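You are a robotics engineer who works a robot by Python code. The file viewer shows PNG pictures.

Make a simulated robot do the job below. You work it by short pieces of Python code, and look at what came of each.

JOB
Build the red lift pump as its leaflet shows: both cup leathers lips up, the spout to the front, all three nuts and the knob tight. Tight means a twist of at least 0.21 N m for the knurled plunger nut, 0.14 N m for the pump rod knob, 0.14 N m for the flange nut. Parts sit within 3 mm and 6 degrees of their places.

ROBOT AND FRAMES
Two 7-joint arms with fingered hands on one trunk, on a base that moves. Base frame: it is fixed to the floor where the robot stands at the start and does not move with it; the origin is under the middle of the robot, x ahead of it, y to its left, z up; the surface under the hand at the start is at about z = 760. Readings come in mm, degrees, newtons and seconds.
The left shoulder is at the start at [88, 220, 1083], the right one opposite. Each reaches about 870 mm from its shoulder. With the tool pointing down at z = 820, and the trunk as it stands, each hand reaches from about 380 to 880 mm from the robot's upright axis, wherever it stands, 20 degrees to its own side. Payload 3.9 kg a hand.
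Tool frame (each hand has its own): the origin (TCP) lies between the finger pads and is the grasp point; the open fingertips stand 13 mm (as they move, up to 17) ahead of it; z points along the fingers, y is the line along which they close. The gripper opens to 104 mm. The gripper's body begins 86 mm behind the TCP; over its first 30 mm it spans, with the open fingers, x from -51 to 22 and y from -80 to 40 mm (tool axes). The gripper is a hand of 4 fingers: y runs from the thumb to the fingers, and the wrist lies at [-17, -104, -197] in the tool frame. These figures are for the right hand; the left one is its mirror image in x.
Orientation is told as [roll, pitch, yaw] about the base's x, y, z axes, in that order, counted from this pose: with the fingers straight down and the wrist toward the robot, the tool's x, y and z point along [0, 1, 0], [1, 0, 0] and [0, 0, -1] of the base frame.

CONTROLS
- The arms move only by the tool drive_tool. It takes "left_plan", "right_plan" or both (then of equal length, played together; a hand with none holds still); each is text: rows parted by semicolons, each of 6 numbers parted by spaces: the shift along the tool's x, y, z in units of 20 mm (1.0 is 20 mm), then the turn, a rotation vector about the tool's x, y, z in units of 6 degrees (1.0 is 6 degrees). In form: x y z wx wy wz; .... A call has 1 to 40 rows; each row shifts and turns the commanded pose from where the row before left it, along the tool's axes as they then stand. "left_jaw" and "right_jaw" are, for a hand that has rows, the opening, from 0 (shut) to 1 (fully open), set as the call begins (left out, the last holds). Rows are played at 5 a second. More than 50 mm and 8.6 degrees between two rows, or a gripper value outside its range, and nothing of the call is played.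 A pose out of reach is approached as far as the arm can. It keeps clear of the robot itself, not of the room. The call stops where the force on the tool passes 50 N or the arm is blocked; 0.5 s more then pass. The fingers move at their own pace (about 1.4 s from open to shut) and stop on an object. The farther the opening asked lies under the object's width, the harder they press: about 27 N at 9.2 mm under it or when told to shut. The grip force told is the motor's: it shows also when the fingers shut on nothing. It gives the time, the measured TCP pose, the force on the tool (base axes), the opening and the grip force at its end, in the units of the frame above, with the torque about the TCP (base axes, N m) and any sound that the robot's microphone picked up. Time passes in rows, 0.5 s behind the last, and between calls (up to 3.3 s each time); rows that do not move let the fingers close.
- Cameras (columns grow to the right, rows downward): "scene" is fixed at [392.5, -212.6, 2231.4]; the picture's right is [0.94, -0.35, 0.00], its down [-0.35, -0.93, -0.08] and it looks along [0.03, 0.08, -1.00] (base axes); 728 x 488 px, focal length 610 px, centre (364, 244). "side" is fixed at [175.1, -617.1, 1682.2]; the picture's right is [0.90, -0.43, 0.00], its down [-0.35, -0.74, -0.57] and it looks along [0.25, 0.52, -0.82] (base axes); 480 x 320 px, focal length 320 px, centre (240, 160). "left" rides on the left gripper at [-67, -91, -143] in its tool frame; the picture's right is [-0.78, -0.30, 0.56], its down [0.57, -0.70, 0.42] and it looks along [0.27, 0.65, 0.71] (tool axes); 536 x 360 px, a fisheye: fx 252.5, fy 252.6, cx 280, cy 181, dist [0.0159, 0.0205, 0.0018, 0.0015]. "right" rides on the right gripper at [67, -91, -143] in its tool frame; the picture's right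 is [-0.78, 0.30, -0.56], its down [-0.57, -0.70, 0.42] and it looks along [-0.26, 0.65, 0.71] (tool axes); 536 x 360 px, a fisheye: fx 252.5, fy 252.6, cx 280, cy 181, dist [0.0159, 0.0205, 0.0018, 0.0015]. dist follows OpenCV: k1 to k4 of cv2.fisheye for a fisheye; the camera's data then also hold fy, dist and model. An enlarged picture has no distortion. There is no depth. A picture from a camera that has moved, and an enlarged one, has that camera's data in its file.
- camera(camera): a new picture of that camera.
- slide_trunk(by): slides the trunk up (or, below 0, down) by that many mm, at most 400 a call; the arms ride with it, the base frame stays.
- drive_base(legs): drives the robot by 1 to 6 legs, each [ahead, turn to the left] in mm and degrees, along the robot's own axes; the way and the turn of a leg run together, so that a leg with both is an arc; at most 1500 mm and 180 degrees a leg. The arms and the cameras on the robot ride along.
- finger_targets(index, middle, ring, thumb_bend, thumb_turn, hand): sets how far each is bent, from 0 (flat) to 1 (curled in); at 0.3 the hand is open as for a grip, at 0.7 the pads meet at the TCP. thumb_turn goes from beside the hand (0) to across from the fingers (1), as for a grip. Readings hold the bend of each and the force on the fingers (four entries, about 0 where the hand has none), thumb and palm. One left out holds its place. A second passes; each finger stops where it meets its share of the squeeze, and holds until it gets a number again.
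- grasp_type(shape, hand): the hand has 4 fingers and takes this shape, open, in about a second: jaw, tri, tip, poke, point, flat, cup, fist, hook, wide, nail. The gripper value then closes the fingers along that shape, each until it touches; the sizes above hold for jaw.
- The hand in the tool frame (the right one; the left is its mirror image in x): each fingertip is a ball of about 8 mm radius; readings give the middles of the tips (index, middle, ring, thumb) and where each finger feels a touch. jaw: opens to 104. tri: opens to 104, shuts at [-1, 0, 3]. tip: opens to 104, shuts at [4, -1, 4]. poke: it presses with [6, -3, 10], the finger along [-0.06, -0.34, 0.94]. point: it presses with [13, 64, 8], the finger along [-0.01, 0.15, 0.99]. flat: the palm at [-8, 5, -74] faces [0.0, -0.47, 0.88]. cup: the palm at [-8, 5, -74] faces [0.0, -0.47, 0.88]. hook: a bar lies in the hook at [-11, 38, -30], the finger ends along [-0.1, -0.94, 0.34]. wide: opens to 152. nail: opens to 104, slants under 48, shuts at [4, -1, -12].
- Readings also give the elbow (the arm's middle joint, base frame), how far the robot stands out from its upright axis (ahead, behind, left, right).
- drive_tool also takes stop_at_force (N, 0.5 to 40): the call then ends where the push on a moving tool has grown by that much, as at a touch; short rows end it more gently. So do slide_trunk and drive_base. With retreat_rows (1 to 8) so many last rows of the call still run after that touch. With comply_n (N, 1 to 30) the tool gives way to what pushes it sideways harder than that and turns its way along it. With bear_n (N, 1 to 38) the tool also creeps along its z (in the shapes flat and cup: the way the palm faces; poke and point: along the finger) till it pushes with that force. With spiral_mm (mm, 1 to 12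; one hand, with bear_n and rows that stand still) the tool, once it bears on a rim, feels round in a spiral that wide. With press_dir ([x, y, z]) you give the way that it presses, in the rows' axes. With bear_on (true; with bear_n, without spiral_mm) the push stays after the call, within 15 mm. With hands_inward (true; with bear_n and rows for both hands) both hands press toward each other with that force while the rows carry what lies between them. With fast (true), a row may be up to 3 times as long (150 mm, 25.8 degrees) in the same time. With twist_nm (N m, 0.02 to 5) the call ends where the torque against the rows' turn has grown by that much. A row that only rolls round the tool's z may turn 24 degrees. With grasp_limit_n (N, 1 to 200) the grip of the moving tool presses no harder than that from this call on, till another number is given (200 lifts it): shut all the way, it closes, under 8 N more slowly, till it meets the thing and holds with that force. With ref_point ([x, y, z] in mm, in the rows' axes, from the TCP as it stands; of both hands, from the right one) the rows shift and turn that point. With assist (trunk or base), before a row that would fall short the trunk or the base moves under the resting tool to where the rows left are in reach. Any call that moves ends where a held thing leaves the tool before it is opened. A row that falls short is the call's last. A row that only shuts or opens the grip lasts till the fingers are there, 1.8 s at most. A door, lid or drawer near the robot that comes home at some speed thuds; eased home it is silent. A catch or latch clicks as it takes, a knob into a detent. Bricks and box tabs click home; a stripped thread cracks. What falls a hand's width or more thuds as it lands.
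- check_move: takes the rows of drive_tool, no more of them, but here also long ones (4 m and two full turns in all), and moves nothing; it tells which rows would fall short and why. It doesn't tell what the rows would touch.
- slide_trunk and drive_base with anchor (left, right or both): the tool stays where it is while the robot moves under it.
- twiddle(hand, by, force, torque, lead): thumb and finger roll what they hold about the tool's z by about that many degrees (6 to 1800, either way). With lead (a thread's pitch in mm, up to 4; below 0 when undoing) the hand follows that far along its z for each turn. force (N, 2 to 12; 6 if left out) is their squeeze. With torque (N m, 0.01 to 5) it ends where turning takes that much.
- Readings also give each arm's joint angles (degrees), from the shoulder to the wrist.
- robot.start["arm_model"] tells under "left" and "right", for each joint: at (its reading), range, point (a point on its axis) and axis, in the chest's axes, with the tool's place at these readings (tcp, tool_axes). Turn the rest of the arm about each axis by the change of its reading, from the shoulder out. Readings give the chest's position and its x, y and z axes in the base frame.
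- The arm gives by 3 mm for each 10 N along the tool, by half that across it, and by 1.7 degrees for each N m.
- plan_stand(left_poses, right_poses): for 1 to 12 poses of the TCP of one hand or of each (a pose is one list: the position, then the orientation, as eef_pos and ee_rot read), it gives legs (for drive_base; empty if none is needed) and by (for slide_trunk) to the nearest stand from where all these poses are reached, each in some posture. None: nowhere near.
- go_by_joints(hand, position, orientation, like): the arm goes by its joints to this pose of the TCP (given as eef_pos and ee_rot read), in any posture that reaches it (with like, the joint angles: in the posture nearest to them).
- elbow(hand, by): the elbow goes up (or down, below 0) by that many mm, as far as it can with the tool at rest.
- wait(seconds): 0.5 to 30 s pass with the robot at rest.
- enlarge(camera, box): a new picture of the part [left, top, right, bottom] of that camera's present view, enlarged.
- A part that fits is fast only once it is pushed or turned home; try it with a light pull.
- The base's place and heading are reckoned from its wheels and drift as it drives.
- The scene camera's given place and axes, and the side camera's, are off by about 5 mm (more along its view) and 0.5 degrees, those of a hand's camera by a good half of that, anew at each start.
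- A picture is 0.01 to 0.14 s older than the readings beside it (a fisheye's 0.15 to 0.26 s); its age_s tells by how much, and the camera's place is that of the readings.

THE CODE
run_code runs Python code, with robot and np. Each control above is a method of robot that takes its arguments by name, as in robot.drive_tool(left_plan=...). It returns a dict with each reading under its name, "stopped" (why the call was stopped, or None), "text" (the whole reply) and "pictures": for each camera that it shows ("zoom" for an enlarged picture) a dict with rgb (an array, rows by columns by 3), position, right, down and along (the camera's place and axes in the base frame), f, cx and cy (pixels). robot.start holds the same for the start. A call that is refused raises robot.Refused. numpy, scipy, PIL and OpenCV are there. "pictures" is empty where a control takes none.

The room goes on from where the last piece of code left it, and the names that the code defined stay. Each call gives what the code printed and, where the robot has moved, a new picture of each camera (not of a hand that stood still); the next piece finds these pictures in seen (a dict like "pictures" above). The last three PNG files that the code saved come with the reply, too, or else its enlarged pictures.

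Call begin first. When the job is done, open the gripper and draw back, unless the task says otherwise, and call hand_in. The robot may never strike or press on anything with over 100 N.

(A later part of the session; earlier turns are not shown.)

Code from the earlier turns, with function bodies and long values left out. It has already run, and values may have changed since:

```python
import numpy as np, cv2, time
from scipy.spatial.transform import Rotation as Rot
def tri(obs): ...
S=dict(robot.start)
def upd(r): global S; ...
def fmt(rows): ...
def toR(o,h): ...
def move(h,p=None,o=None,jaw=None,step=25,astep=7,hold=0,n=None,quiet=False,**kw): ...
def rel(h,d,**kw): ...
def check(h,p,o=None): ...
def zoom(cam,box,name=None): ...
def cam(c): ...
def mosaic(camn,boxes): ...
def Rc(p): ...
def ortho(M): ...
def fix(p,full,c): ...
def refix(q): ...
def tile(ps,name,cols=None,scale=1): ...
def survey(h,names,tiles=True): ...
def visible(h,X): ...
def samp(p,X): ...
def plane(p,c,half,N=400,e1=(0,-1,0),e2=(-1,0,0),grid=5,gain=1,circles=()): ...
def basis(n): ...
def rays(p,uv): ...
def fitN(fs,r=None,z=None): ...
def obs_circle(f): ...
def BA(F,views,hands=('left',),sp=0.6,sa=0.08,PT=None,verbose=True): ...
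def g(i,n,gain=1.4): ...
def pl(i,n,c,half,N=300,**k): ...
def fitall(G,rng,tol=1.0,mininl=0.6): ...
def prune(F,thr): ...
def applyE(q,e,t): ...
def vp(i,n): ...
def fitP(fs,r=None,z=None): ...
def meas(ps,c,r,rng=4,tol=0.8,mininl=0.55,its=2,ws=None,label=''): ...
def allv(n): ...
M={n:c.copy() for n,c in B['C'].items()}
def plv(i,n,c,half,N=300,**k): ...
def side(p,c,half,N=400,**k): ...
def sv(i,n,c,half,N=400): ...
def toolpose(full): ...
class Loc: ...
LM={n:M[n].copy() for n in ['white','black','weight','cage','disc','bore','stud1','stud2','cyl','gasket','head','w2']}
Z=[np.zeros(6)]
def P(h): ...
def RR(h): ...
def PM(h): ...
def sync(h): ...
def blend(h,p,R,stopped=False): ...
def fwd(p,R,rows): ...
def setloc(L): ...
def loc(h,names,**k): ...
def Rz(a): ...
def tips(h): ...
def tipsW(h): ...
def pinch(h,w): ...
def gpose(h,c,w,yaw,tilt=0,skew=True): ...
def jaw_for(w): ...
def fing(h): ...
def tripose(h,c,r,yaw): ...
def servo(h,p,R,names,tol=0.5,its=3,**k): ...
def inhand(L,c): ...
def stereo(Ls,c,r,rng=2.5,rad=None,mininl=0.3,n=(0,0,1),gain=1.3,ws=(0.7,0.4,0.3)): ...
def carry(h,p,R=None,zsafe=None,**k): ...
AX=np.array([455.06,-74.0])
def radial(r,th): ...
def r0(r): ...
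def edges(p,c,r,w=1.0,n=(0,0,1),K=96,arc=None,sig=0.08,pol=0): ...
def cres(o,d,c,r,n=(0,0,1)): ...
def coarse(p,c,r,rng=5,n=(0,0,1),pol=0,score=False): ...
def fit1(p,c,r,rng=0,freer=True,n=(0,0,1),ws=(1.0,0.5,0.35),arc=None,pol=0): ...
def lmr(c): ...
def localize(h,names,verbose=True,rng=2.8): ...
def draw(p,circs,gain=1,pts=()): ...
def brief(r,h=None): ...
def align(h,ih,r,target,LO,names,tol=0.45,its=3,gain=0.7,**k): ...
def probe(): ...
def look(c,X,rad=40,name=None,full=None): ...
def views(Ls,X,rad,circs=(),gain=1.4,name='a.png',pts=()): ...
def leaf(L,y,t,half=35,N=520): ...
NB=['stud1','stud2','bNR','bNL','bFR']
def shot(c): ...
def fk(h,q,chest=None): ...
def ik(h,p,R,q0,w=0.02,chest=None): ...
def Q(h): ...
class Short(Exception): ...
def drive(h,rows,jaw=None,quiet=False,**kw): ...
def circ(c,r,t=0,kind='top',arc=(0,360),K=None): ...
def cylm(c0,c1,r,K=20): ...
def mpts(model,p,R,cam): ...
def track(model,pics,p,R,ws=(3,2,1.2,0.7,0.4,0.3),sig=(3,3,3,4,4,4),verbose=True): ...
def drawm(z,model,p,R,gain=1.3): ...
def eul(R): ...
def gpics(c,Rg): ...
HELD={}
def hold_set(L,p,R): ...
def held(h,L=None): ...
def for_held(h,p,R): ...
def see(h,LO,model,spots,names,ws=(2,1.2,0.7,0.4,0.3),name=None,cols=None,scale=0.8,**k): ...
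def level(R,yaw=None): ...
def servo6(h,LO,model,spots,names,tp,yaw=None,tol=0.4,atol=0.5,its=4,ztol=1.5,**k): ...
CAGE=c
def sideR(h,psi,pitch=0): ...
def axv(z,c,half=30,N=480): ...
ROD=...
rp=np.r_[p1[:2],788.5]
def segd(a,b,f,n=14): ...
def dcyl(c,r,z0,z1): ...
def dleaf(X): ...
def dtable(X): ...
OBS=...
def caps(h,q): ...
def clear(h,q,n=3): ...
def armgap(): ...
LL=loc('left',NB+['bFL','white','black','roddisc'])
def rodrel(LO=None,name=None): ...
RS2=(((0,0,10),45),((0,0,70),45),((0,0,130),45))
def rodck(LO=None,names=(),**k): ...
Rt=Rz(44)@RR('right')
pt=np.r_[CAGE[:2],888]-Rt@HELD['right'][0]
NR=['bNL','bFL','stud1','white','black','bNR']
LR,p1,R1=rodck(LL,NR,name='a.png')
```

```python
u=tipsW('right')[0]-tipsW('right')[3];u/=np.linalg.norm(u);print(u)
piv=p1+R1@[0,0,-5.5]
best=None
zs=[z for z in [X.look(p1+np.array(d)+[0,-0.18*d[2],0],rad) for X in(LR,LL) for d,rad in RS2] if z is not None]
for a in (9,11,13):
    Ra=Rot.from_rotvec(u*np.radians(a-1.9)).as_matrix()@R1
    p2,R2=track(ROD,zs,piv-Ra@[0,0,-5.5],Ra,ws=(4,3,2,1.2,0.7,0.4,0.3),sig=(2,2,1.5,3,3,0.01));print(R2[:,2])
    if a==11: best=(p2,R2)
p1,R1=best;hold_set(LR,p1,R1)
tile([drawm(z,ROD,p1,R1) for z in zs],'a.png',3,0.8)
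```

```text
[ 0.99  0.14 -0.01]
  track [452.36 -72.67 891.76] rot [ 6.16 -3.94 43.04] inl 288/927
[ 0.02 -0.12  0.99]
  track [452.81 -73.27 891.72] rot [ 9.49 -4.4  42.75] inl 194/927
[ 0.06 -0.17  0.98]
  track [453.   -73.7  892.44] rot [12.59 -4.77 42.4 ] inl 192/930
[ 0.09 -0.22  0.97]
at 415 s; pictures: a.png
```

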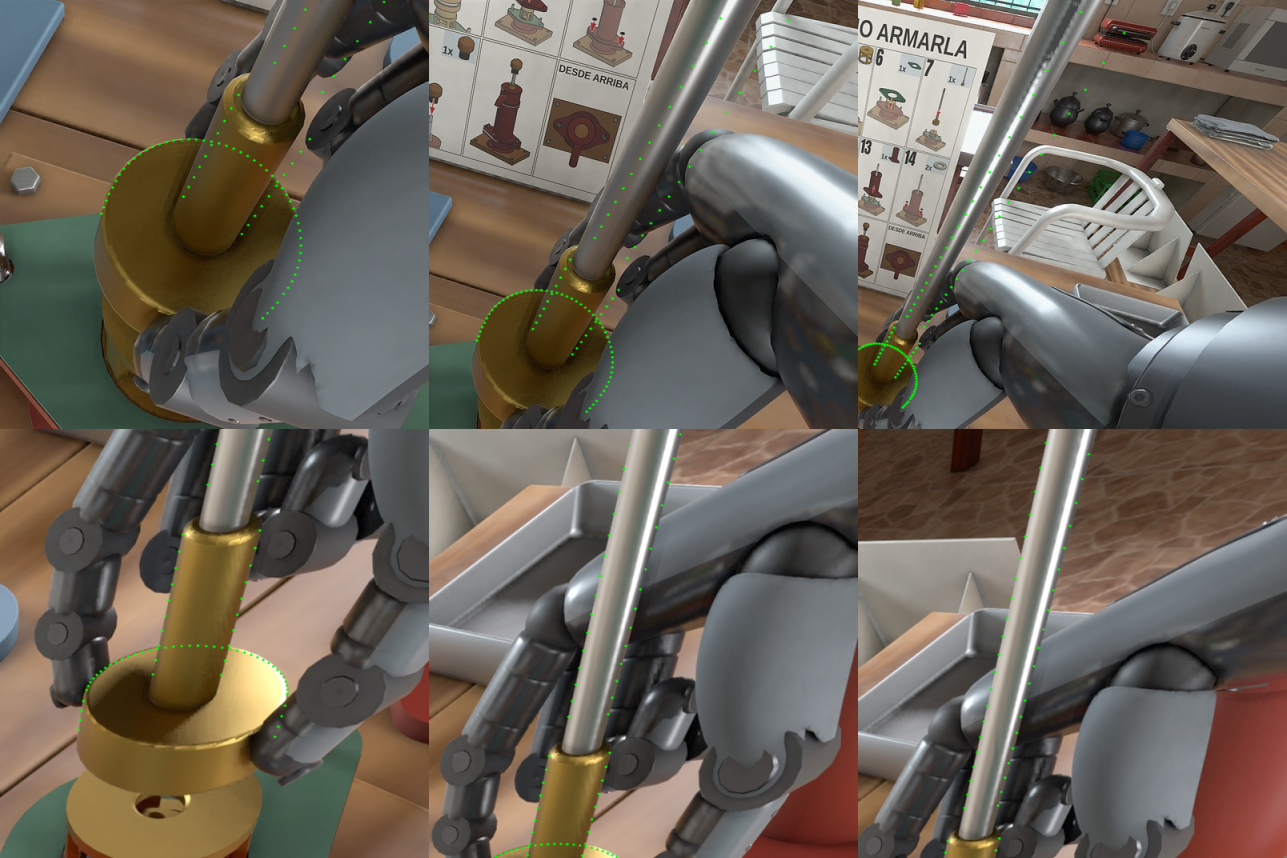

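```python
src=open('/workdir/lib14.py').read()
i=src.index('def track');j=src.index('def drawm')
tr=src[i:j].replace("    if verbose: print('  track'","    global LASTINL;LASTINL=int((abs(r)<0.15).sum())\n    if verbose: print('  track'")
lib17=tr+r'''
def see(h,LO,model,spots,names,ws=(2,1.2,0.7,0.4,0.3),name=None,cols=None,scale=0.8,tilts=(0,),**k):
    L=loc(h,names,verbose=False);p,R=held(h,L)
    zs=[z for z in [X.look(p+R@np.array(d,float),rad) for X in([L]+([LO] if LO else [])) for d,rad in spots] if z is not None]
    T=tipsW(h);u=T[0]-T[3];u/=np.linalg.norm(u);piv=(T[0]+T[3])/2;best=None;vb=k.pop('verbose',True)
    for a in tilts:
        D=Rot.from_rotvec(u*np.radians(a)).as_matrix()
        p2,R2=track(model,zs,piv+D@(p-piv),D@R,ws=ws,verbose=False,**k)
        if best is None or LASTINL>best[0]: best=(LASTINL,p2,R2)
    n,p,R=best;hold_set(L,p,R)
    if vb: print('  see',p,'axis(deg)',R[:2,2]*57.3,'yaw %.1f'%eul(R)[2],'inl',n,L.n,'t',S['clock'])
    if name: tile([drawm(z,model,p,R) for z in zs],name,cols or min(len(zs),3),scale)
    return L,p,R
def alignR(R,axis):
    """smallest turn that takes R's z to axis"""
    a=R[:,2];b=np.array(axis,float);b/=np.linalg.norm(b);v=np.cross(a,b);s=np.linalg.norm(v)
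    return R if s<1e-9 else Rot.from_rotvec(v/s*np.arcsin(s)).as_matrix()@R
'''
open('/workdir/lib17.py','w').write(lib17); exec(lib17)
Ra=Rot.from_rotvec(u*np.radians(7)).as_matrix()@Rz(43)
p1,R1=track(ROD,zs,np.array([452.4,-72.7,891.8]),alignR(Rz(43),[0.02,-0.12,0.99]),sig=(2,2,1.5,3,3,0.01));hold_set(LR,p1,R1)
def rodck(**k): return see('right',LL,ROD,RS2,NR,sig=(2,2,1.5,3,3,0.01),tilts=(0,1.5,3,-1.5),**k)
lean=np.cross(u,[0,0,1]);lean/=np.linalg.norm(lean);print(lean)
ax=np.array([0,0,1.])+lean*np.radians(3)
SP=19.0
Rt=alignR(R1,ax);pt=np.r_[CAGE[:2],855]+Rt@[0,0,SP]
move('right',*for_held('right',pt,Rt),step=3,astep=1,hold=1)
LR,p1,R1=rodck(name='a.png');print('spigot',p1-R1@[0,0,SP])
```

```text
track [452.34 -72.66 891.78] rot [ 6.19 -3.91 42.78] inl 291/930
[ 0.14 -0.99  0.  ]
R pos [456.6 -78.1 871.7] rot [23.4  2.2 -1.3] F [ 0.5  0.2 -4.2] T [ 0.    0.   -0.01] w 40.4 gf 15.5 t 416.9
   touch [[9.7, 23.2, 3.8], None, None, [0.1, -24.0, 2.8]] ff [15.3, 0.0, 0.1, 0.1, 15.3]
  see [455.22 -74.31 873.88] axis(deg) [ 0.08 -0.51] yaw 43.0 inl 340 ['bNL', 'bFL', 'stud1', 'white', 'black', 'bNR'] t 417.4
spigot [455.19 -74.14 854.88]
at 417 s; pictures: scene, right, side, a.png
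```

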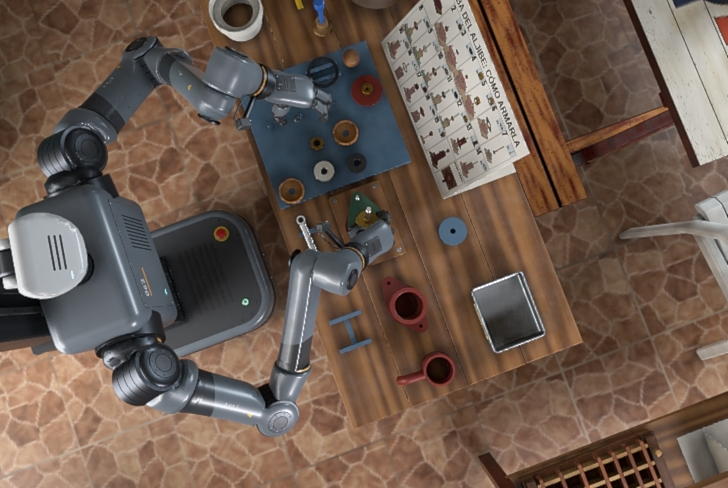

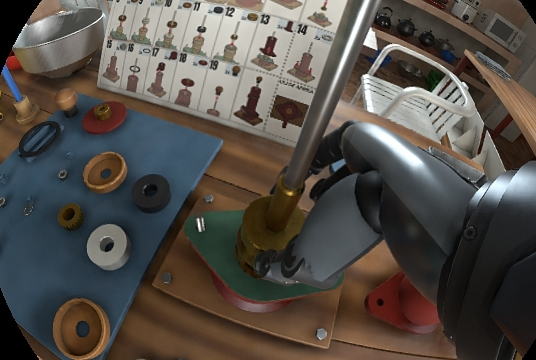

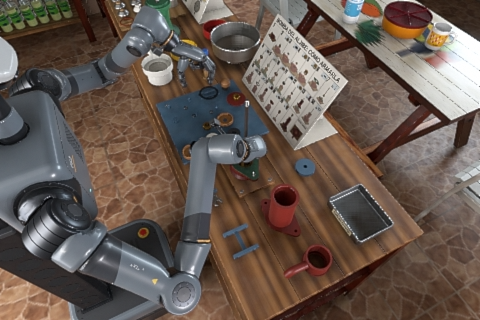

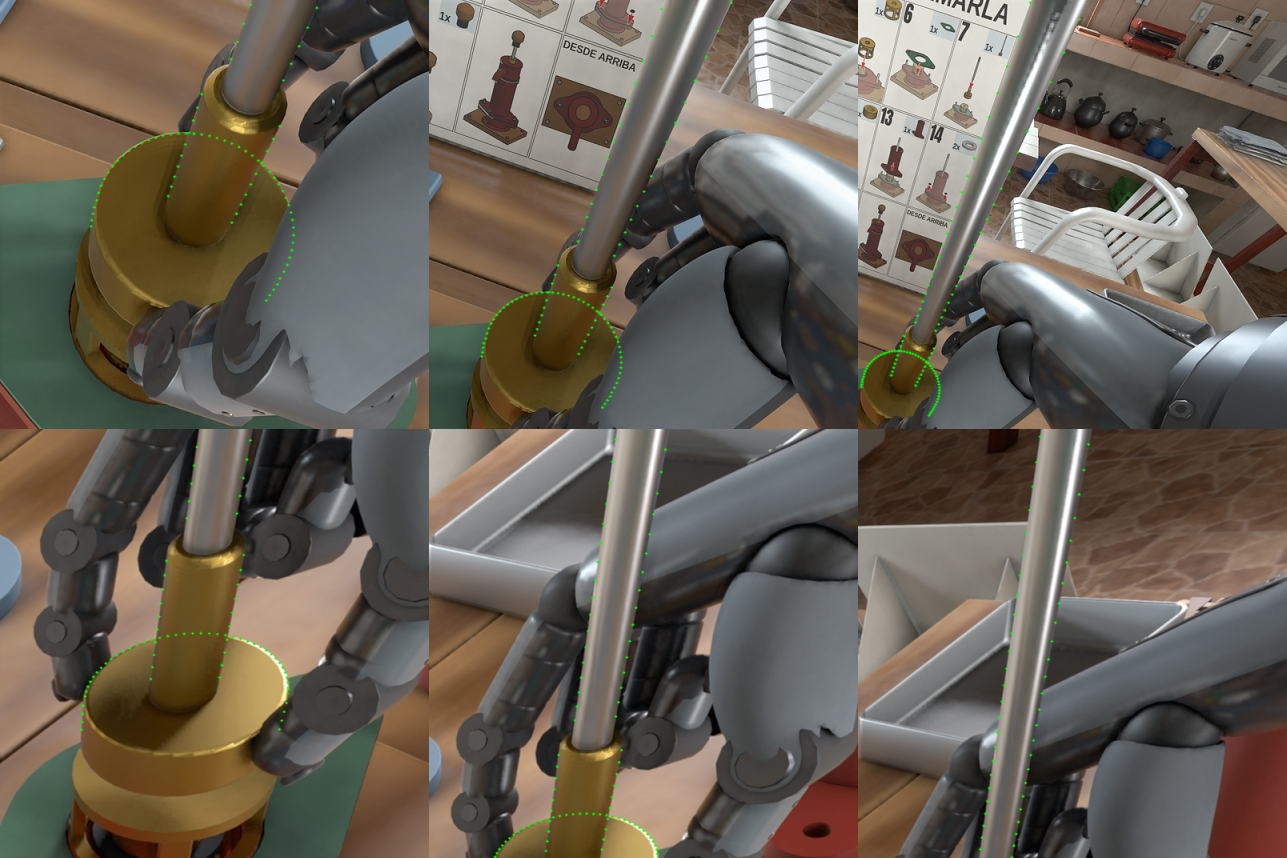

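```python
r=rel('right',[-0.2,0.2,-18],step=1.2,stop_at_force=3,hold=1)
LR,p1,R1=rodck(name='a.png');print('spigot',p1-R1@[0,0,SP]);r=upd(robot.wait(seconds=0.5));brief(r,'right')
```

```text
R pos [455.9 -78.8 858.9] rot [23.4  2.3 -1.3] F [ 0.3 -0.4 -4.1] T [-0.04  0.02  0.  ] w 40.4 gf 15.3 t 420.8
   touch [[8.7, 22.3, 4.3], None, None, [0.5, -23.0, 3.0]] ff [15.2, 0.0, 0.0, 0.1, 15.0]
  STOPPED: stopped in row 14 (right hand): the force on the tool changed by as much as was asked; the commanded pose now 
  see [455.13 -73.74 862.13] axis(deg) [-0.1  -0.07] yaw 43.0 inl 359 ['bNL', 'bFL', 'stud1', 'white', 'black', 'bNR'] t 421.3
spigot [455.16 -73.72 843.13]
R pos [456.  -78.6 859. ] rot [23.4  2.2 -1.3] F [-0.01 -0.19 -3.99] T [-0.03  0.02  0.01] w 40.4 gf 16.2 t 421.8
   touch [[8.5, 22.3, 4.3], None, None, [-0.1, -23.8, 3.5]] ff [14.9, 0.1, 0.0, 0.0, 15.1]
at 422 s; pictures: scene, right, side, a.png
```

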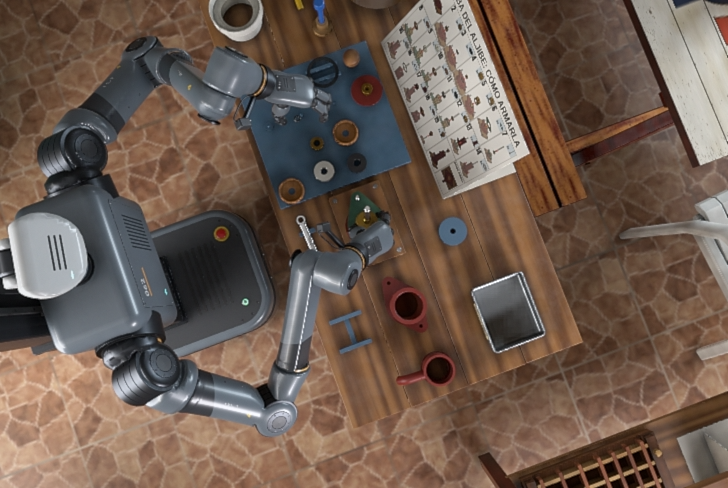

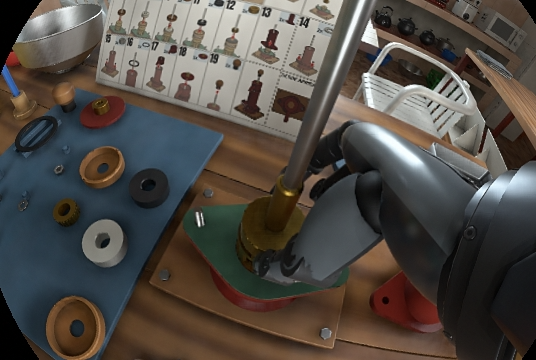

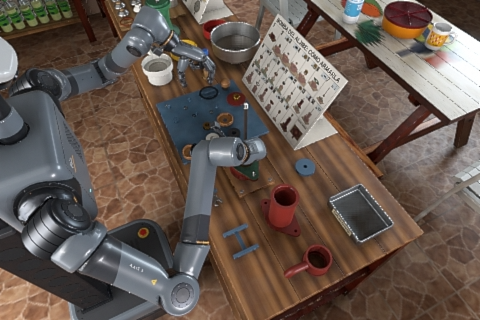

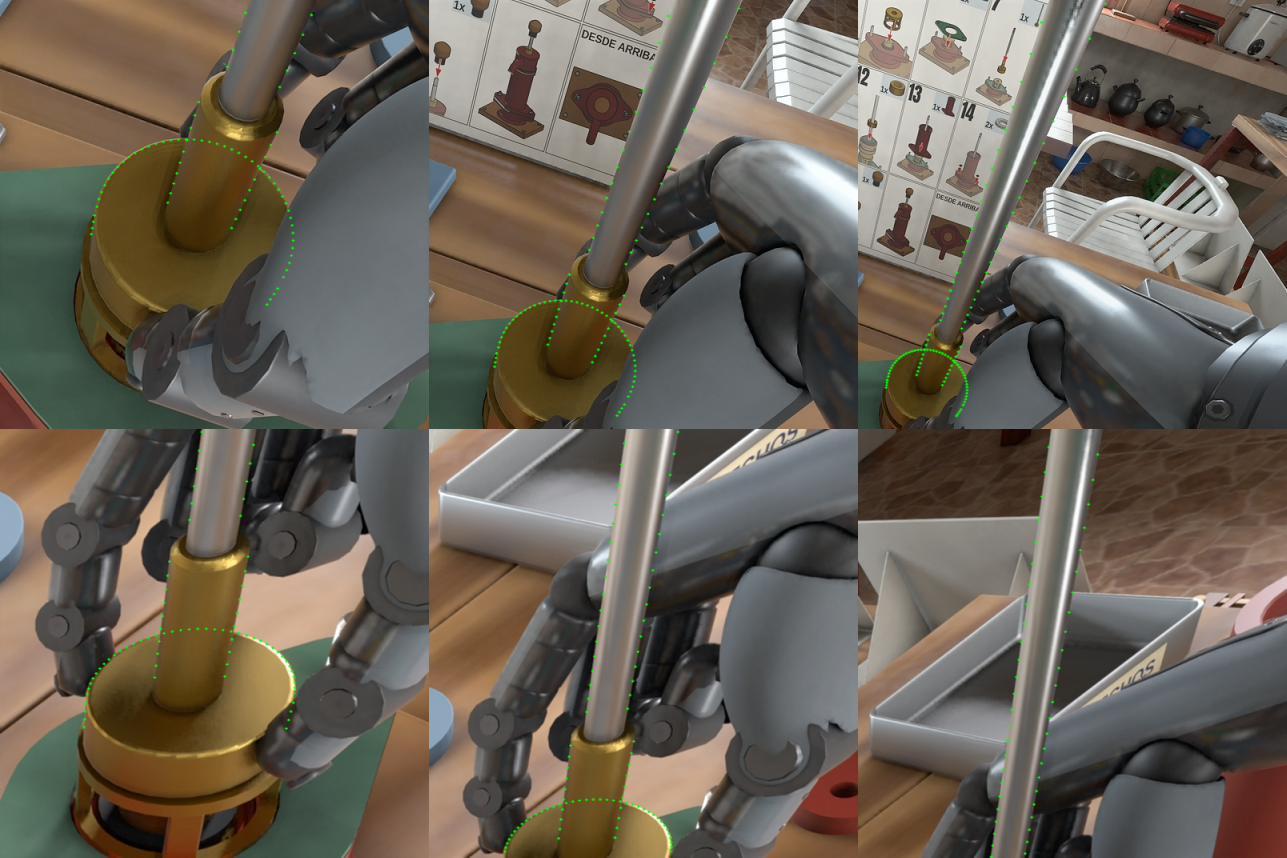

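```python
r=rel('right',[0,0,-3],step=1,hold=3)
LR,p1,R1=rodck()
z=LL.look(np.r_[AX,852],35);tile([side(z,np.r_[p1[:2],852],30,540)],'a.png')
```

```text
R pos [455.8 -79.1 858.8] rot [23.5  2.  -1.3] F [ 1.51 -0.06  2.87] T [-0.01  0.08 -0.02] w 40.3 gf 15.9 t 423.3
   touch [[8.9, 22.4, 4.2], None, None, [0.8, -24.4, 2.7]] ff [16.2, 0.0, 0.0, 0.0, 15.4]
  see [454.75 -73.72 861.91] axis(deg) [-0.08 -0.01] yaw 42.9 inl 354 ['bNL', 'bFL', 'stud1', 'white', 'black', 'bNR'] t 423.8
at 424 s; pictures: scene, side, a.png
```

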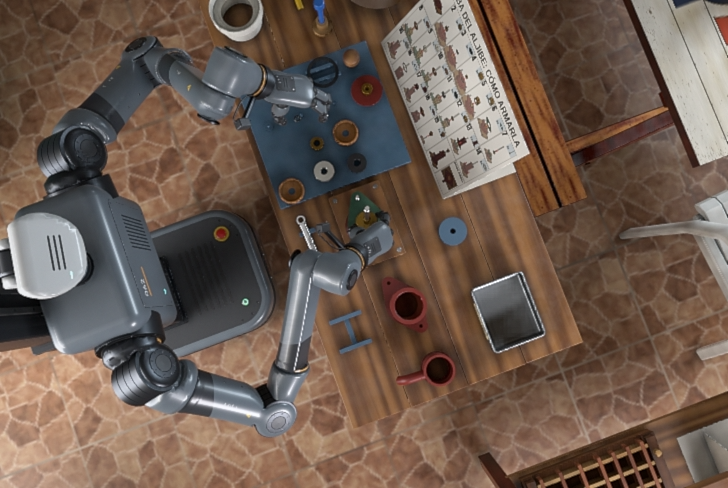

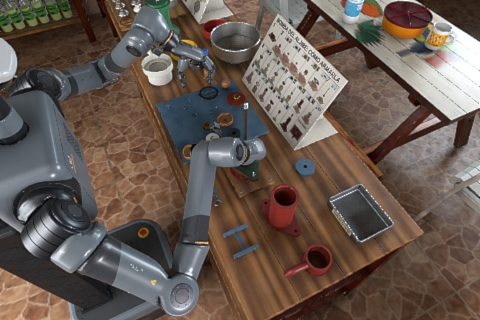

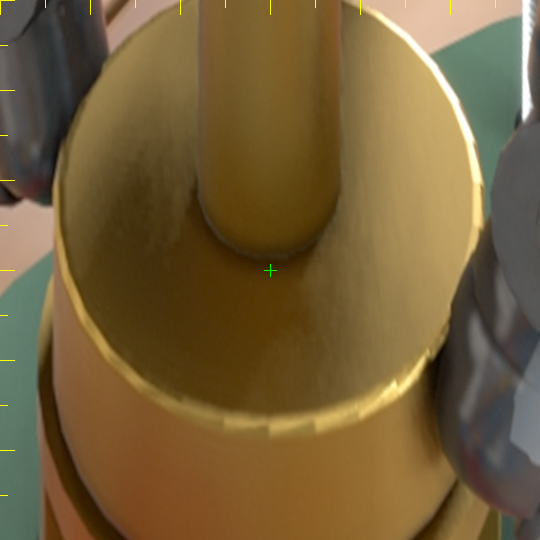

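```python
r=rel('right',[0,0,1],hold=1,quiet=True)
r=drive('right',Z*2,jaw=0.68)
r=rel('right',[0,0,50],step=6,stop_at_force=2.5)
r=rel('right',[5,-70,40],step=8,stop_at_force=2.5)
move('right',[400,-300,1010],[10,0,10],hold=1);print(clear('right',Q('right')),Q('right'))
LR=loc('right',NB+['bFL','white','black'])
def rodpose(Ls,p0,R0_=np.eye(3),name=None,model=None,ds=(10,80,150,205)):
    model=model or ROD
    zs=[z for z in [L.look(p0+R0_@[0,0,d],45) for L in Ls for d in ds] if z is not None]
    p1,R1=track(model,zs,p0,R0_,sig=(2,2,1,1,1,0.01));print('  top',p1+R1@[0,0,216.8])
    if name: tile([drawm(z,model,p1,R1) for z in zs],name,4,0.7)
    return p1,R1
rp,rR=rodpose([LL,LR],np.r_[AX,861.9],name='a.png')
```

```text
R pos [454.7 -79.9 859.2] rot [23.5  2.4 -1.3] F [-0.06 -0.03 -0.18] T [-0.04  0.02 -0.04] w 71.9 gf 0.0 t 426.9
R pos [454.6 -78.6 906.6] rot [23.5  2.4 -1.3] F [ 0.   0.6 -0.2] T [-0.01 -0.01  0.  ] w 71.9 gf 0.0 t 429.7
R pos [ 461.2 -150.4  945.5] rot [23.5  2.4 -1.3] F [-1.  -0.3  0.2] T [0.01 0.03 0.01] w 71.9 gf 0.1 t 433.7
R pos [ 399.2 -299.5 1011.7] rot [10.  0. 10.] F [0.4 0.  0.1] T [-0.03  0.   -0.01] w 72.0 gf 0.1 t 435.6
[(165, 'palm', 'cyl'), (215, 'neck', 'cyl'), (230, 'upper', 'table')] [ 23.1  62.6   9.8 124.3  74.2 -94.1  31.5]
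loc right [ 398.8  -299.63 1011.08] [ 9.98 -0.01 10.07] corr [0.2  0.54 0.01] {'stud1': (0.09, 0.9), 'stud2': (0.08, 0.9), 'bNR': (0.07, 0.7), 'bNL': (0.09, 0.6), 'bFR': (0.08, 0.6), 'white': (0.07, 0.9), 'black': (0.06, 0.9)}
  track [454.12 -74.16 861.77] rot [-0.01 -0.05  0.  ] inl 329/918
  top [ 453.94  -74.11 1078.57]
at 436 s; pictures: scene, right, side, a.png
```

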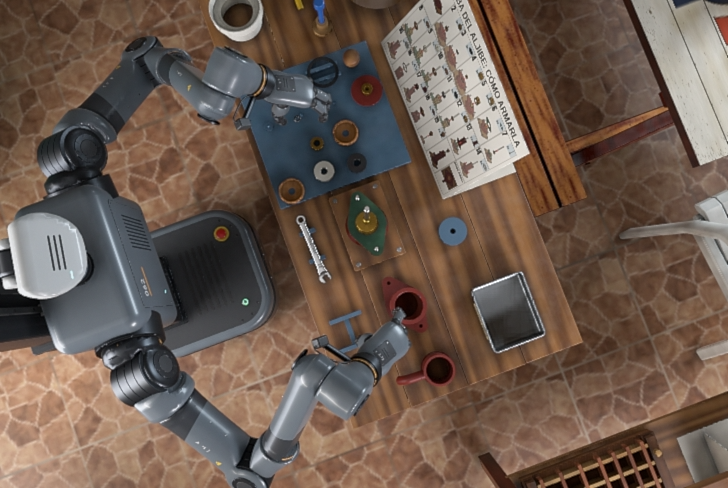

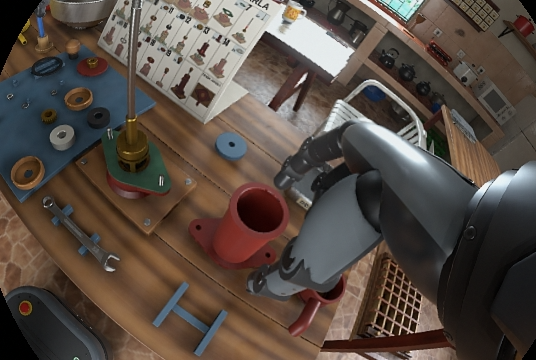

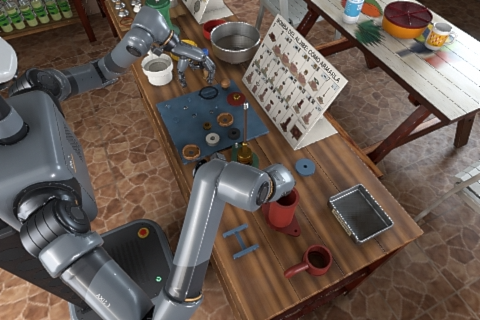

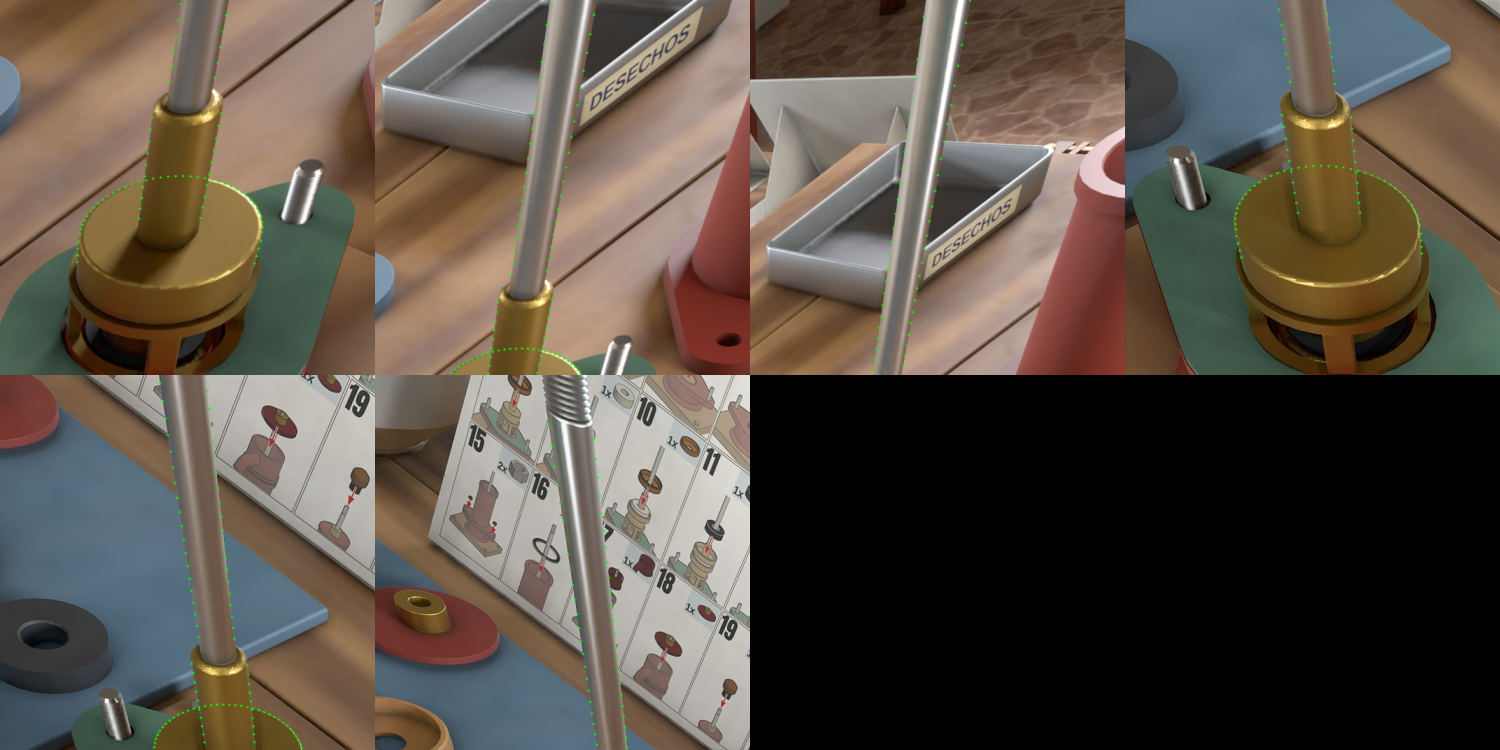

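```python
lib18=r'''
ZM=768.9
def part_servo(h,model,spots,pp,p,R,names,its=3,tol=0.6,Rp=np.eye(3),name=None,ws=(2.5,1.5,0.8,0.4,0.3),ztol=1.3):
    """bring the hand to (p,R), defined for the part standing at pp; the part itself is the reference"""
    for i in range(its+1):
        L=loc(h,names,verbose=False)
        zs=[z for z in [L.look(pp+Rp@np.array(d,float),rad) for d,rad in spots] if z is not None]
        p1,R1=track(model,zs,pp,Rp,ws=ws,sig=(2,2,0.3 if len(L.n)>1 else 1.0,0.15,0.15,0.01),verbose=False)
        e=p+np.r_[(p1-pp)[:2],(p1-pp)[2]]-L.p;print('  part at',p1,'inl',LASTINL,'err',e,L.n)
        if (np.linalg.norm(e[:2])<tol and abs(e[2])<ztol) or i==its: break
        m=np.linalg.norm(e[:2]);e[:2]*=max(0.6,(m-0.3)/m)
        move(h,P(h)+e,R,step=2,hold=1,quiet=True,stop_at_force=3)
    hold_set(L,p1,R1)
    if name: tile([drawm(z,model,p1,R1) for z in zs],name)
    return L,p1,R1
def approach(h,model,spots,pp,w,yaw,T,names,zp=779.3,margin=13,zsafe=880,name='a.png'):
    p,R=gpose(h,[pp[0],pp[1],zp],w,yaw,T)
    c=check(h,p+[0,0,25],R).split('\n')[0]
    if not c.startswith('every'): print(c)
    carry(h,p+[0,0,28],R,zsafe=zsafe,jaw=jaw_for(w+margin-2))
    print(clear(h,Q(h)),armgap())
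    L,p1,R1=part_servo(h,model,spots,pp,p+[0,0,28],R,names,its=1,tol=1.0,ztol=2)
    p=p+np.r_[(p1-pp)[:2],0];pp=np.r_[p1[:2],pp[2]]
    r=move(h,p+[0,0,2],R,step=4,stop_at_force=3,hold=1)
    L,p1,R1=part_servo(h,model,spots,pp,p+[0,0,0.7],R,names,name=name,ztol=1.0)
    return L,p1,R1
'''
open('/workdir/lib18.py','w').write(lib18); exec(lib18)
CUP=[circ((0,0,3.1),8.49,3,'hole'),circ((0,0,13.05),26.8,0,'top'),circ((0,0,11.8),30.38,0,'far')]
CS=(((0,0,7),42),)
OBS['rod']=dcyl(AX,6,760,1080)
for k in('cagetop',): LM.pop(k,None)
upd(robot.grasp_type(shape='tip',hand='left'))
pp=np.r_[M['cup1'][:2],ZM]
LL,p1,R1=approach('left',CUP,CS,pp,60,-30,28,['bNL','bNR','stud1','white'])
print(inhand(LL,p1+[0,0,10]),pinch('left',60)[0],tipsW('left')[[0,3]])
```

```text
L pos [316.7  73.3 807.4] rot [-28.    2.7 -22.8] F [-0.7 -0.2  0. ] T [0.   0.01 0.04] w 72.9 gf 0.1 t 440.7
[(73, 'palm', 'table'), (100, 'neck', 'table'), (102, 'palm', 'pump')] [(330, 'upper', 'upper'), (371, 'cam', 'upper')]
  part at [314.13  67.25 769.14] inl 119 err [ 0.46 -0.67  1.27] ['bNL', 'bNR', 'stud1']
L pos [319.1  72.2 782.6] rot [-28.    2.9 -22.3] F [-0.8 -0.6  0.4] T [ 0.    0.   -0.04] w 72.9 gf 0.1 t 443.0
  part at [314.17  67.13 769.08] inl 115 err [-2.15  0.37 -1.85] ['bNL', 'bNR', 'stud1']
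  part at [314.2   67.14 769.01] inl 114 err [ 0.9   0.36 -0.49] ['bNL', 'bNR', 'stud1']
  part at [313.93  67.16 769.48] inl 114 err [-0.28  0.81 -0.39] ['bNL', 'bNR', 'stud1']
  part at [314.2   67.17 769.07] inl 121 err [ 0.25 -0.46  0.75] ['bNL', 'bNR', 'stud1']
[-5.14 -0.41  4.14] [-5.  -0.8  3.7] [[351.89  46.31 779.61]
 [275.48  88.71 779.91]]
at 447 s; pictures: scene, left, side, a.png
```

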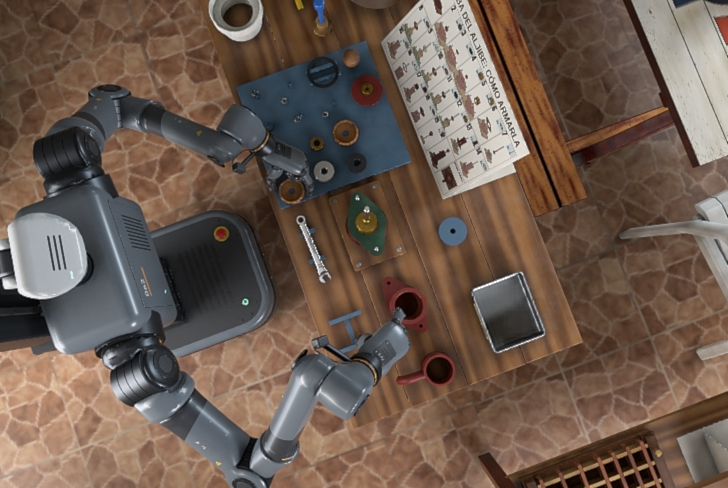

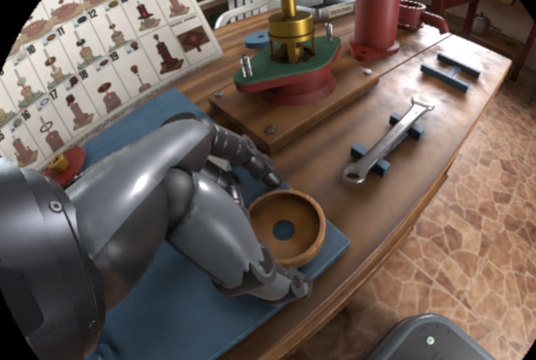

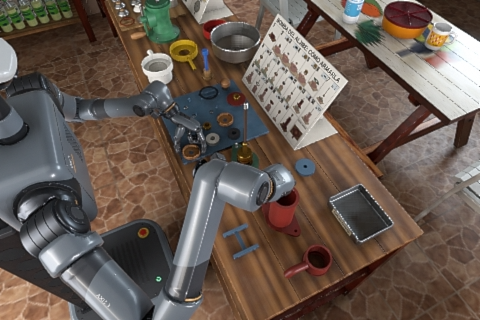

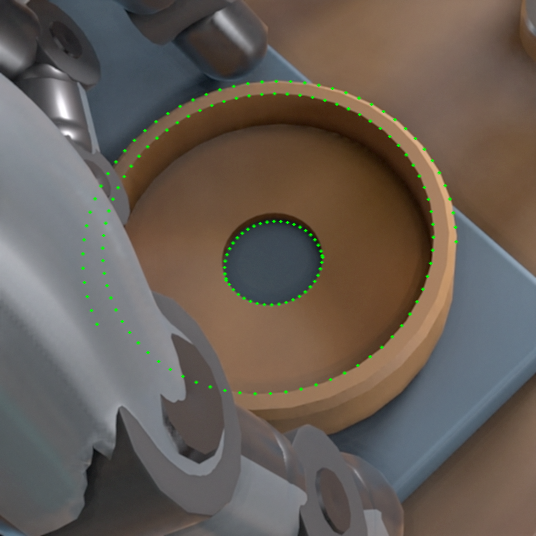

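```python
def grab(h,F,down=2.5,lift=15):
    r=rel(h,[0,0,-down],step=0.8,stop_at_force=2,hold=1)
    if r['stopped']: rel(h,[0,0,0.4],quiet=True)
    r=drive(h,Z*2,jaw=0.0,grasp_limit_n=F)
    return rel(h,[0,0,lift],step=3,hold=1)
grab('left',7)
LL,p1,R1=see('left',None,CUP,CS,['bNL','bNR','stud1'],tilts=(0,3,-3),name='a.png',scale=1,sig=(2,2,2,4,4,0.01));del LM['cup1']
```

```text
L pos [316.9  73.1 779.2] rot [-28.    2.5 -22.3] F [-0.1  0.4  0.2] T [-0.03  0.   -0.02] w 72.9 gf 0.0 t 448.4
   touch [[-6.2, 46.7, 11.8], None, None, None] ff [0.6, 0.0, 0.0, 0.0, 0.0]
  STOPPED: stopped in row 4 (left hand): the force on the tool changed by as much as was asked; the commanded pose now li
L pos [315.   72.6 779.4] rot [-27.8   2.7 -22.3] F [-0.11  0.02  0.19] T [-0.02  0.01  0.02] w 58.6 gf 7.1 t 450.4
   touch [[-7.9, 24.2, 4.2], None, None, [-1.1, -35.7, 3.5]] ff [2.0, 0.0, 0.0, 0.1, 2.0]
L pos [314.1  72.6 795.1] rot [-27.8   2.7 -22.3] F [-0.8  0.3 -0.6] T [-0.02 -0.02  0.02] w 54.8 gf 6.8 t 451.9
   touch [[-8.1, 23.9, 3.8], None, None, [-0.2, -35.3, 2.7]] ff [6.2, 0.0, 0.0, 0.0, 6.2]
  see [310.66  70.24 785.51] axis(deg) [-1.47 -9.27] yaw -0.3 inl 48 ['bNL', 'bNR', 'stud1'] t 452.4
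at 452 s; pictures: scene, left, side, a.png
```

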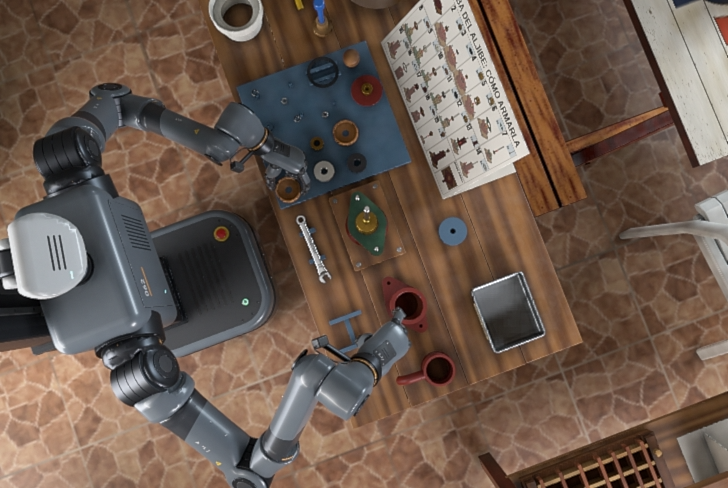

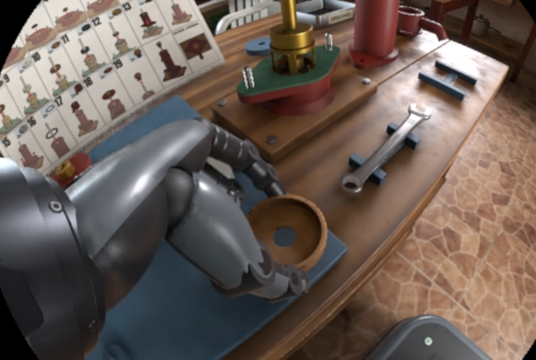

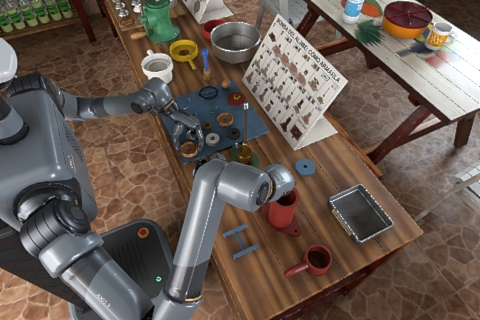

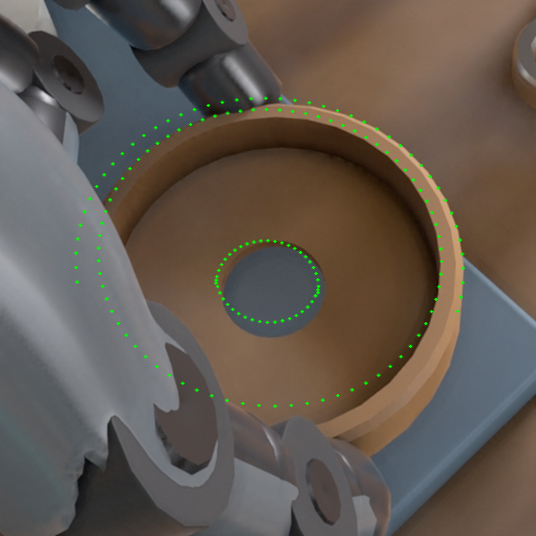

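```python
def reinit(h,zc):
    t=S[h+'_touch'];m=(np.array(t[0])+np.array(t[3]))/2
    R=RR(h).T@np.eye(3);HELD[h]=(m-R@np.array([0,0,zc]),R)
reinit('left',10)
LL,p1,R1=see('left',None,CUP,CS,['bNL','bNR','stud1'],ws=(3,2,1.2,0.7,0.4,0.3),tilts=(0,3,-3),name='a.png',scale=1,sig=(2,2,2,4,4,0.01))
# observer pose for the rod
print(check('right',[400,-300,1080],[18,-5,10]).split('\n')[0])
```

```text
see [308.84  70.32 784.09] axis(deg) [0.07 0.4 ] yaw 0.0 inl 107 ['bNL', 'bNR', 'stud1'] t 452.4
every row is in reach
at 452 s; pictures: scene, side, a.png
```

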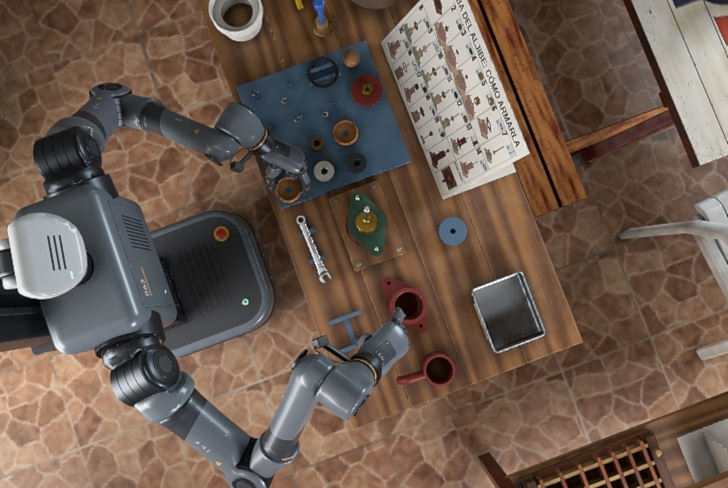

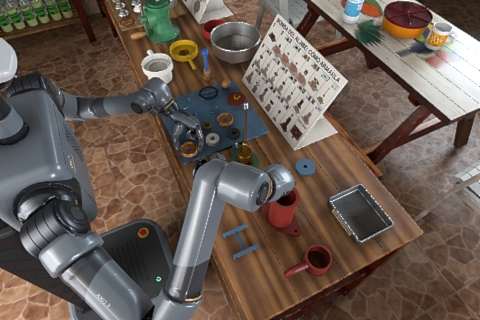

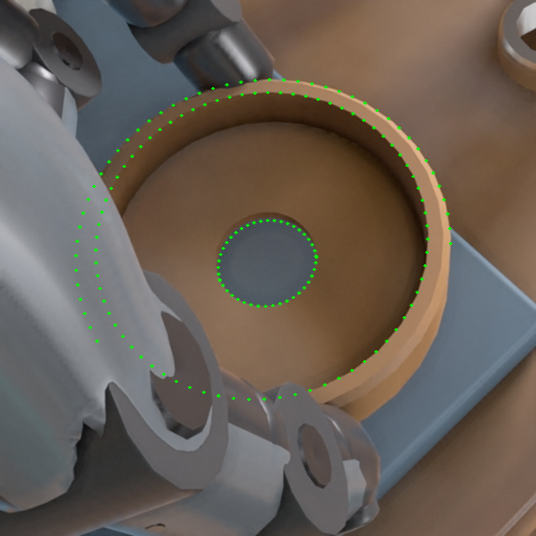

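```python
lib19=r'''
NL=['stud1','stud2','bNR','bNL','bFR','cyl']
def upright(h):
    p,R=held(h);return alignR(R,[0,0,1])
def goto_held(h,p,R=None,**k):
    return move(h,*for_held(h,p,upright(h) if R is None else R),**k)
def over_rod(h,model,spots,z,names=NL,LO=None,via=(420,50),**k):
    p,R=held(h);Rt=upright(h)
    goto_held(h,[p[0],p[1],max(p[2],870)],Rt,step=12,quiet=True)
    goto_held(h,[via[0],via[1],z+5],Rt,step=18,quiet=True)
    goto_held(h,[rp[0],rp[1],z],Rt,step=12,hold=1,quiet=True)
    print(clear(h,Q(h)),armgap())
    for i in range(3):
        L,p,R=see(h,LO,model,spots,names,sig=(1.5,1.5,1.0,3,3,0.01),**k);e=np.r_[rp[:2],z]-p
        if np.linalg.norm(e[:2])<1.0 and np.linalg.norm(R[:2,2])<0.03: break
        goto_held(h,np.r_[rp[:2],z],step=4,astep=1,hold=1,quiet=True)
    return L,p,R
def slide_down(h,model,spots,zs,names=NL,LO=None,F=2.5,**k):
    for z in zs:
        r=goto_held(h,np.r_[rp[:2],z],step=5,astep=1,hold=1,stop_at_force=F,quiet=True)
        L,p,R=see(h,LO if z<1000 else None,model,spots,names,sig=(1.5,1.5,1.0,3,3,0.01),**k)
        if r['stopped']: break
    return L,p,R,r
'''
open('/workdir/lib19.py','w').write(lib19); exec(lib19)
LL,p1,R1=over_rod('left',CUP,CS,1090)
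LL,p1,R1,r=slide_down('left',CUP,CS,[1060],name='a.png',scale=1)
```

```text
[(72, 'palm', 'rod'), (112, 'neck', 'rod'), (173, 'cam', 'rod')] [(224, 'cam', 'cam'), (243, 'palm', 'palm')]
  see [ 453.8   -74.8  1088.91] axis(deg) [ 0.03 -0.04] yaw 0.1 inl 105 ['stud1', 'stud2', 'bNR', 'bNL', 'cyl'] t 461.0
  see [ 454.69  -72.73 1060.29] axis(deg) [0.14 0.09] yaw 0.1 inl 104 ['stud1', 'stud2', 'bNR', 'bNL', 'cyl'] t 463.3
at 463 s; pictures: scene, left, side, a.png
```

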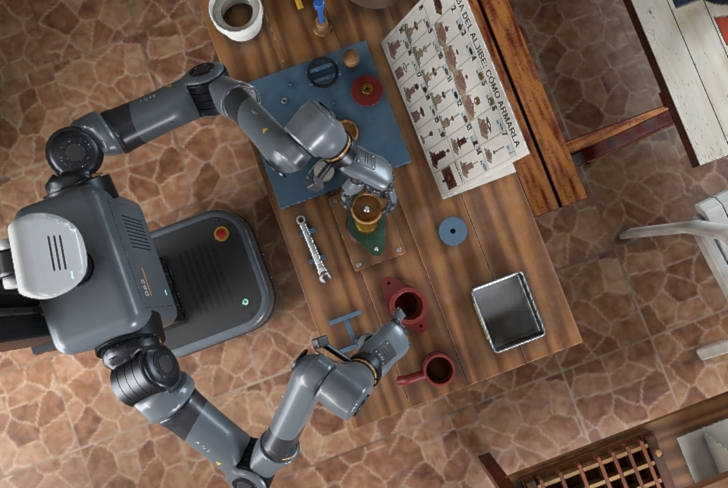

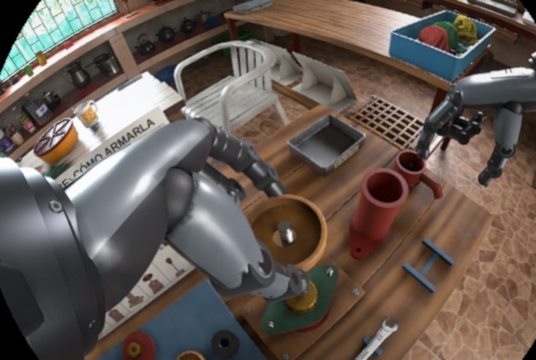

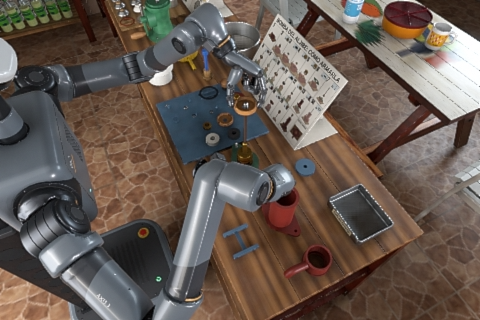

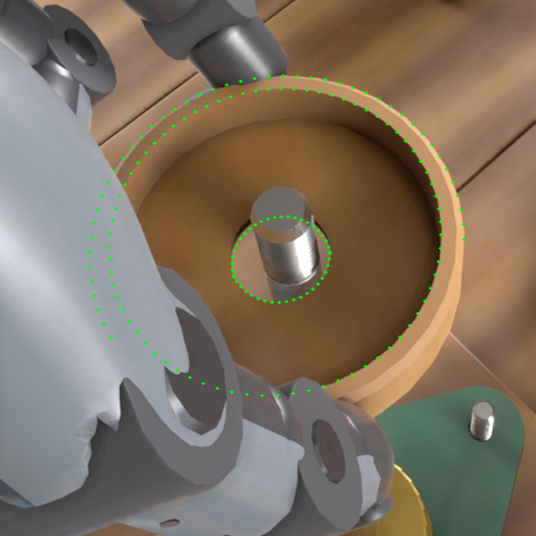

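```python
LR=loc('right',NB+['bFL','white','black'])
LL,p1,R1,r=slide_down('left',CUP,CS,[1000,950,917],LO=LR)
assert not r['stopped']
def fine(h,model,spots,z,LO,names=NL,xy=None,tol=0.5,its=3,**k):
    xy=rp[:2] if xy is None else xy
    for i in range(its+1):
        L,p,R=see(h,LO,model,spots,names,sig=(1.5,1.5,1.0,3,3,0.01),**k);e=np.r_[xy,z]-p;m=np.linalg.norm(e[:2]);a=np.linalg.norm(R[:2,2])*57.3
        if (m<tol and a<1.2 and abs(e[2])<2) or i==its: break
        e[:2]*=max(0.5,(m-0.35)/m);goto_held(h,p+e,None if a>0.8 else R,step=4,astep=1,hold=1,quiet=True)
    return L,p,R
LL,p1,R1=fine('left',CUP,CS,915,LR)
r=rel('left',[0,0,-14],step=1.5,stop_at_force=2.5,hold=1)
LL,p1,R1=see('left',LR,CUP,CS,NL,tilts=(0,4,-4),name='a.png',scale=1,sig=(2,2,2,4,4,0.01))
```

```text
loc right [ 399.08 -299.81 1010.84] [10.02  0.04 10.06] corr [ 0.5   0.51 -0.11] {'stud1': (0.09, 0.9), 'stud2': (0.07, 0.9), 'bNR': (0.09, 0.6), 'bFR': (0.13, 0.6), 'white': (0.07, 0.9), 'black': (0.08, 0.9)}
  see [ 453.33  -74.98 1000.14] axis(deg) [0.38 0.02] yaw 0.1 inl 102 ['stud1', 'stud2', 'bNR', 'bNL', 'cyl'] t 466.8
  see [454.44 -73.95 949.32] axis(deg) [-0.8  -0.62] yaw 0.0 inl 213 ['stud1', 'stud2', 'bNR', 'cyl'] t 470.1
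  see [454.07 -74.46 918.19] axis(deg) [0.07 0.2 ] yaw 0.0 inl 220 ['stud1', 'stud2', 'bNR', 'cyl'] t 472.4
  see [454.07 -74.48 918.22] axis(deg) [0.04 0.22] yaw 0.0 inl 211 ['stud1', 'stud2', 'bNR', 'cyl'] t 472.4
  see [454.75 -73.68 914.21] axis(deg) [0.06 0.23] yaw -0.0 inl 219 ['stud1', 'stud2', 'bNR'] t 473.6
  see [454.11 -73.33 914.81] axis(deg) [0.06 0.18] yaw -0.0 inl 220 ['stud1', 'stud2', 'bNR', 'cyl'] t 474.6
  see [453.87 -74.5  915.73] axis(deg) [0.04 0.23] yaw 0.0 inl 226 ['stud1', 'stud2', 'bNR', 'bNL', 'cyl'] t 475.6
L pos [460.  -73.5 911.1] rot [-27.9   2.8 -22.4] F [-0.7  0.   0.3] T [-0.01 -0.02 -0.01] w 54.6 gf 6.9 t 478.0
   touch [[-7.7, 24.4, 4.4], None, None, [-1.0, -35.8, 3.2]] ff [6.3, 0.1, 0.0, 0.0, 6.4]
  see [453.88 -74.76 900.75] axis(deg) [0.11 0.25] yaw -0.1 inl 230 ['stud1', 'stud2', 'bNR'] t 478.5
at 479 s; pictures: scene, left, side, a.png
```

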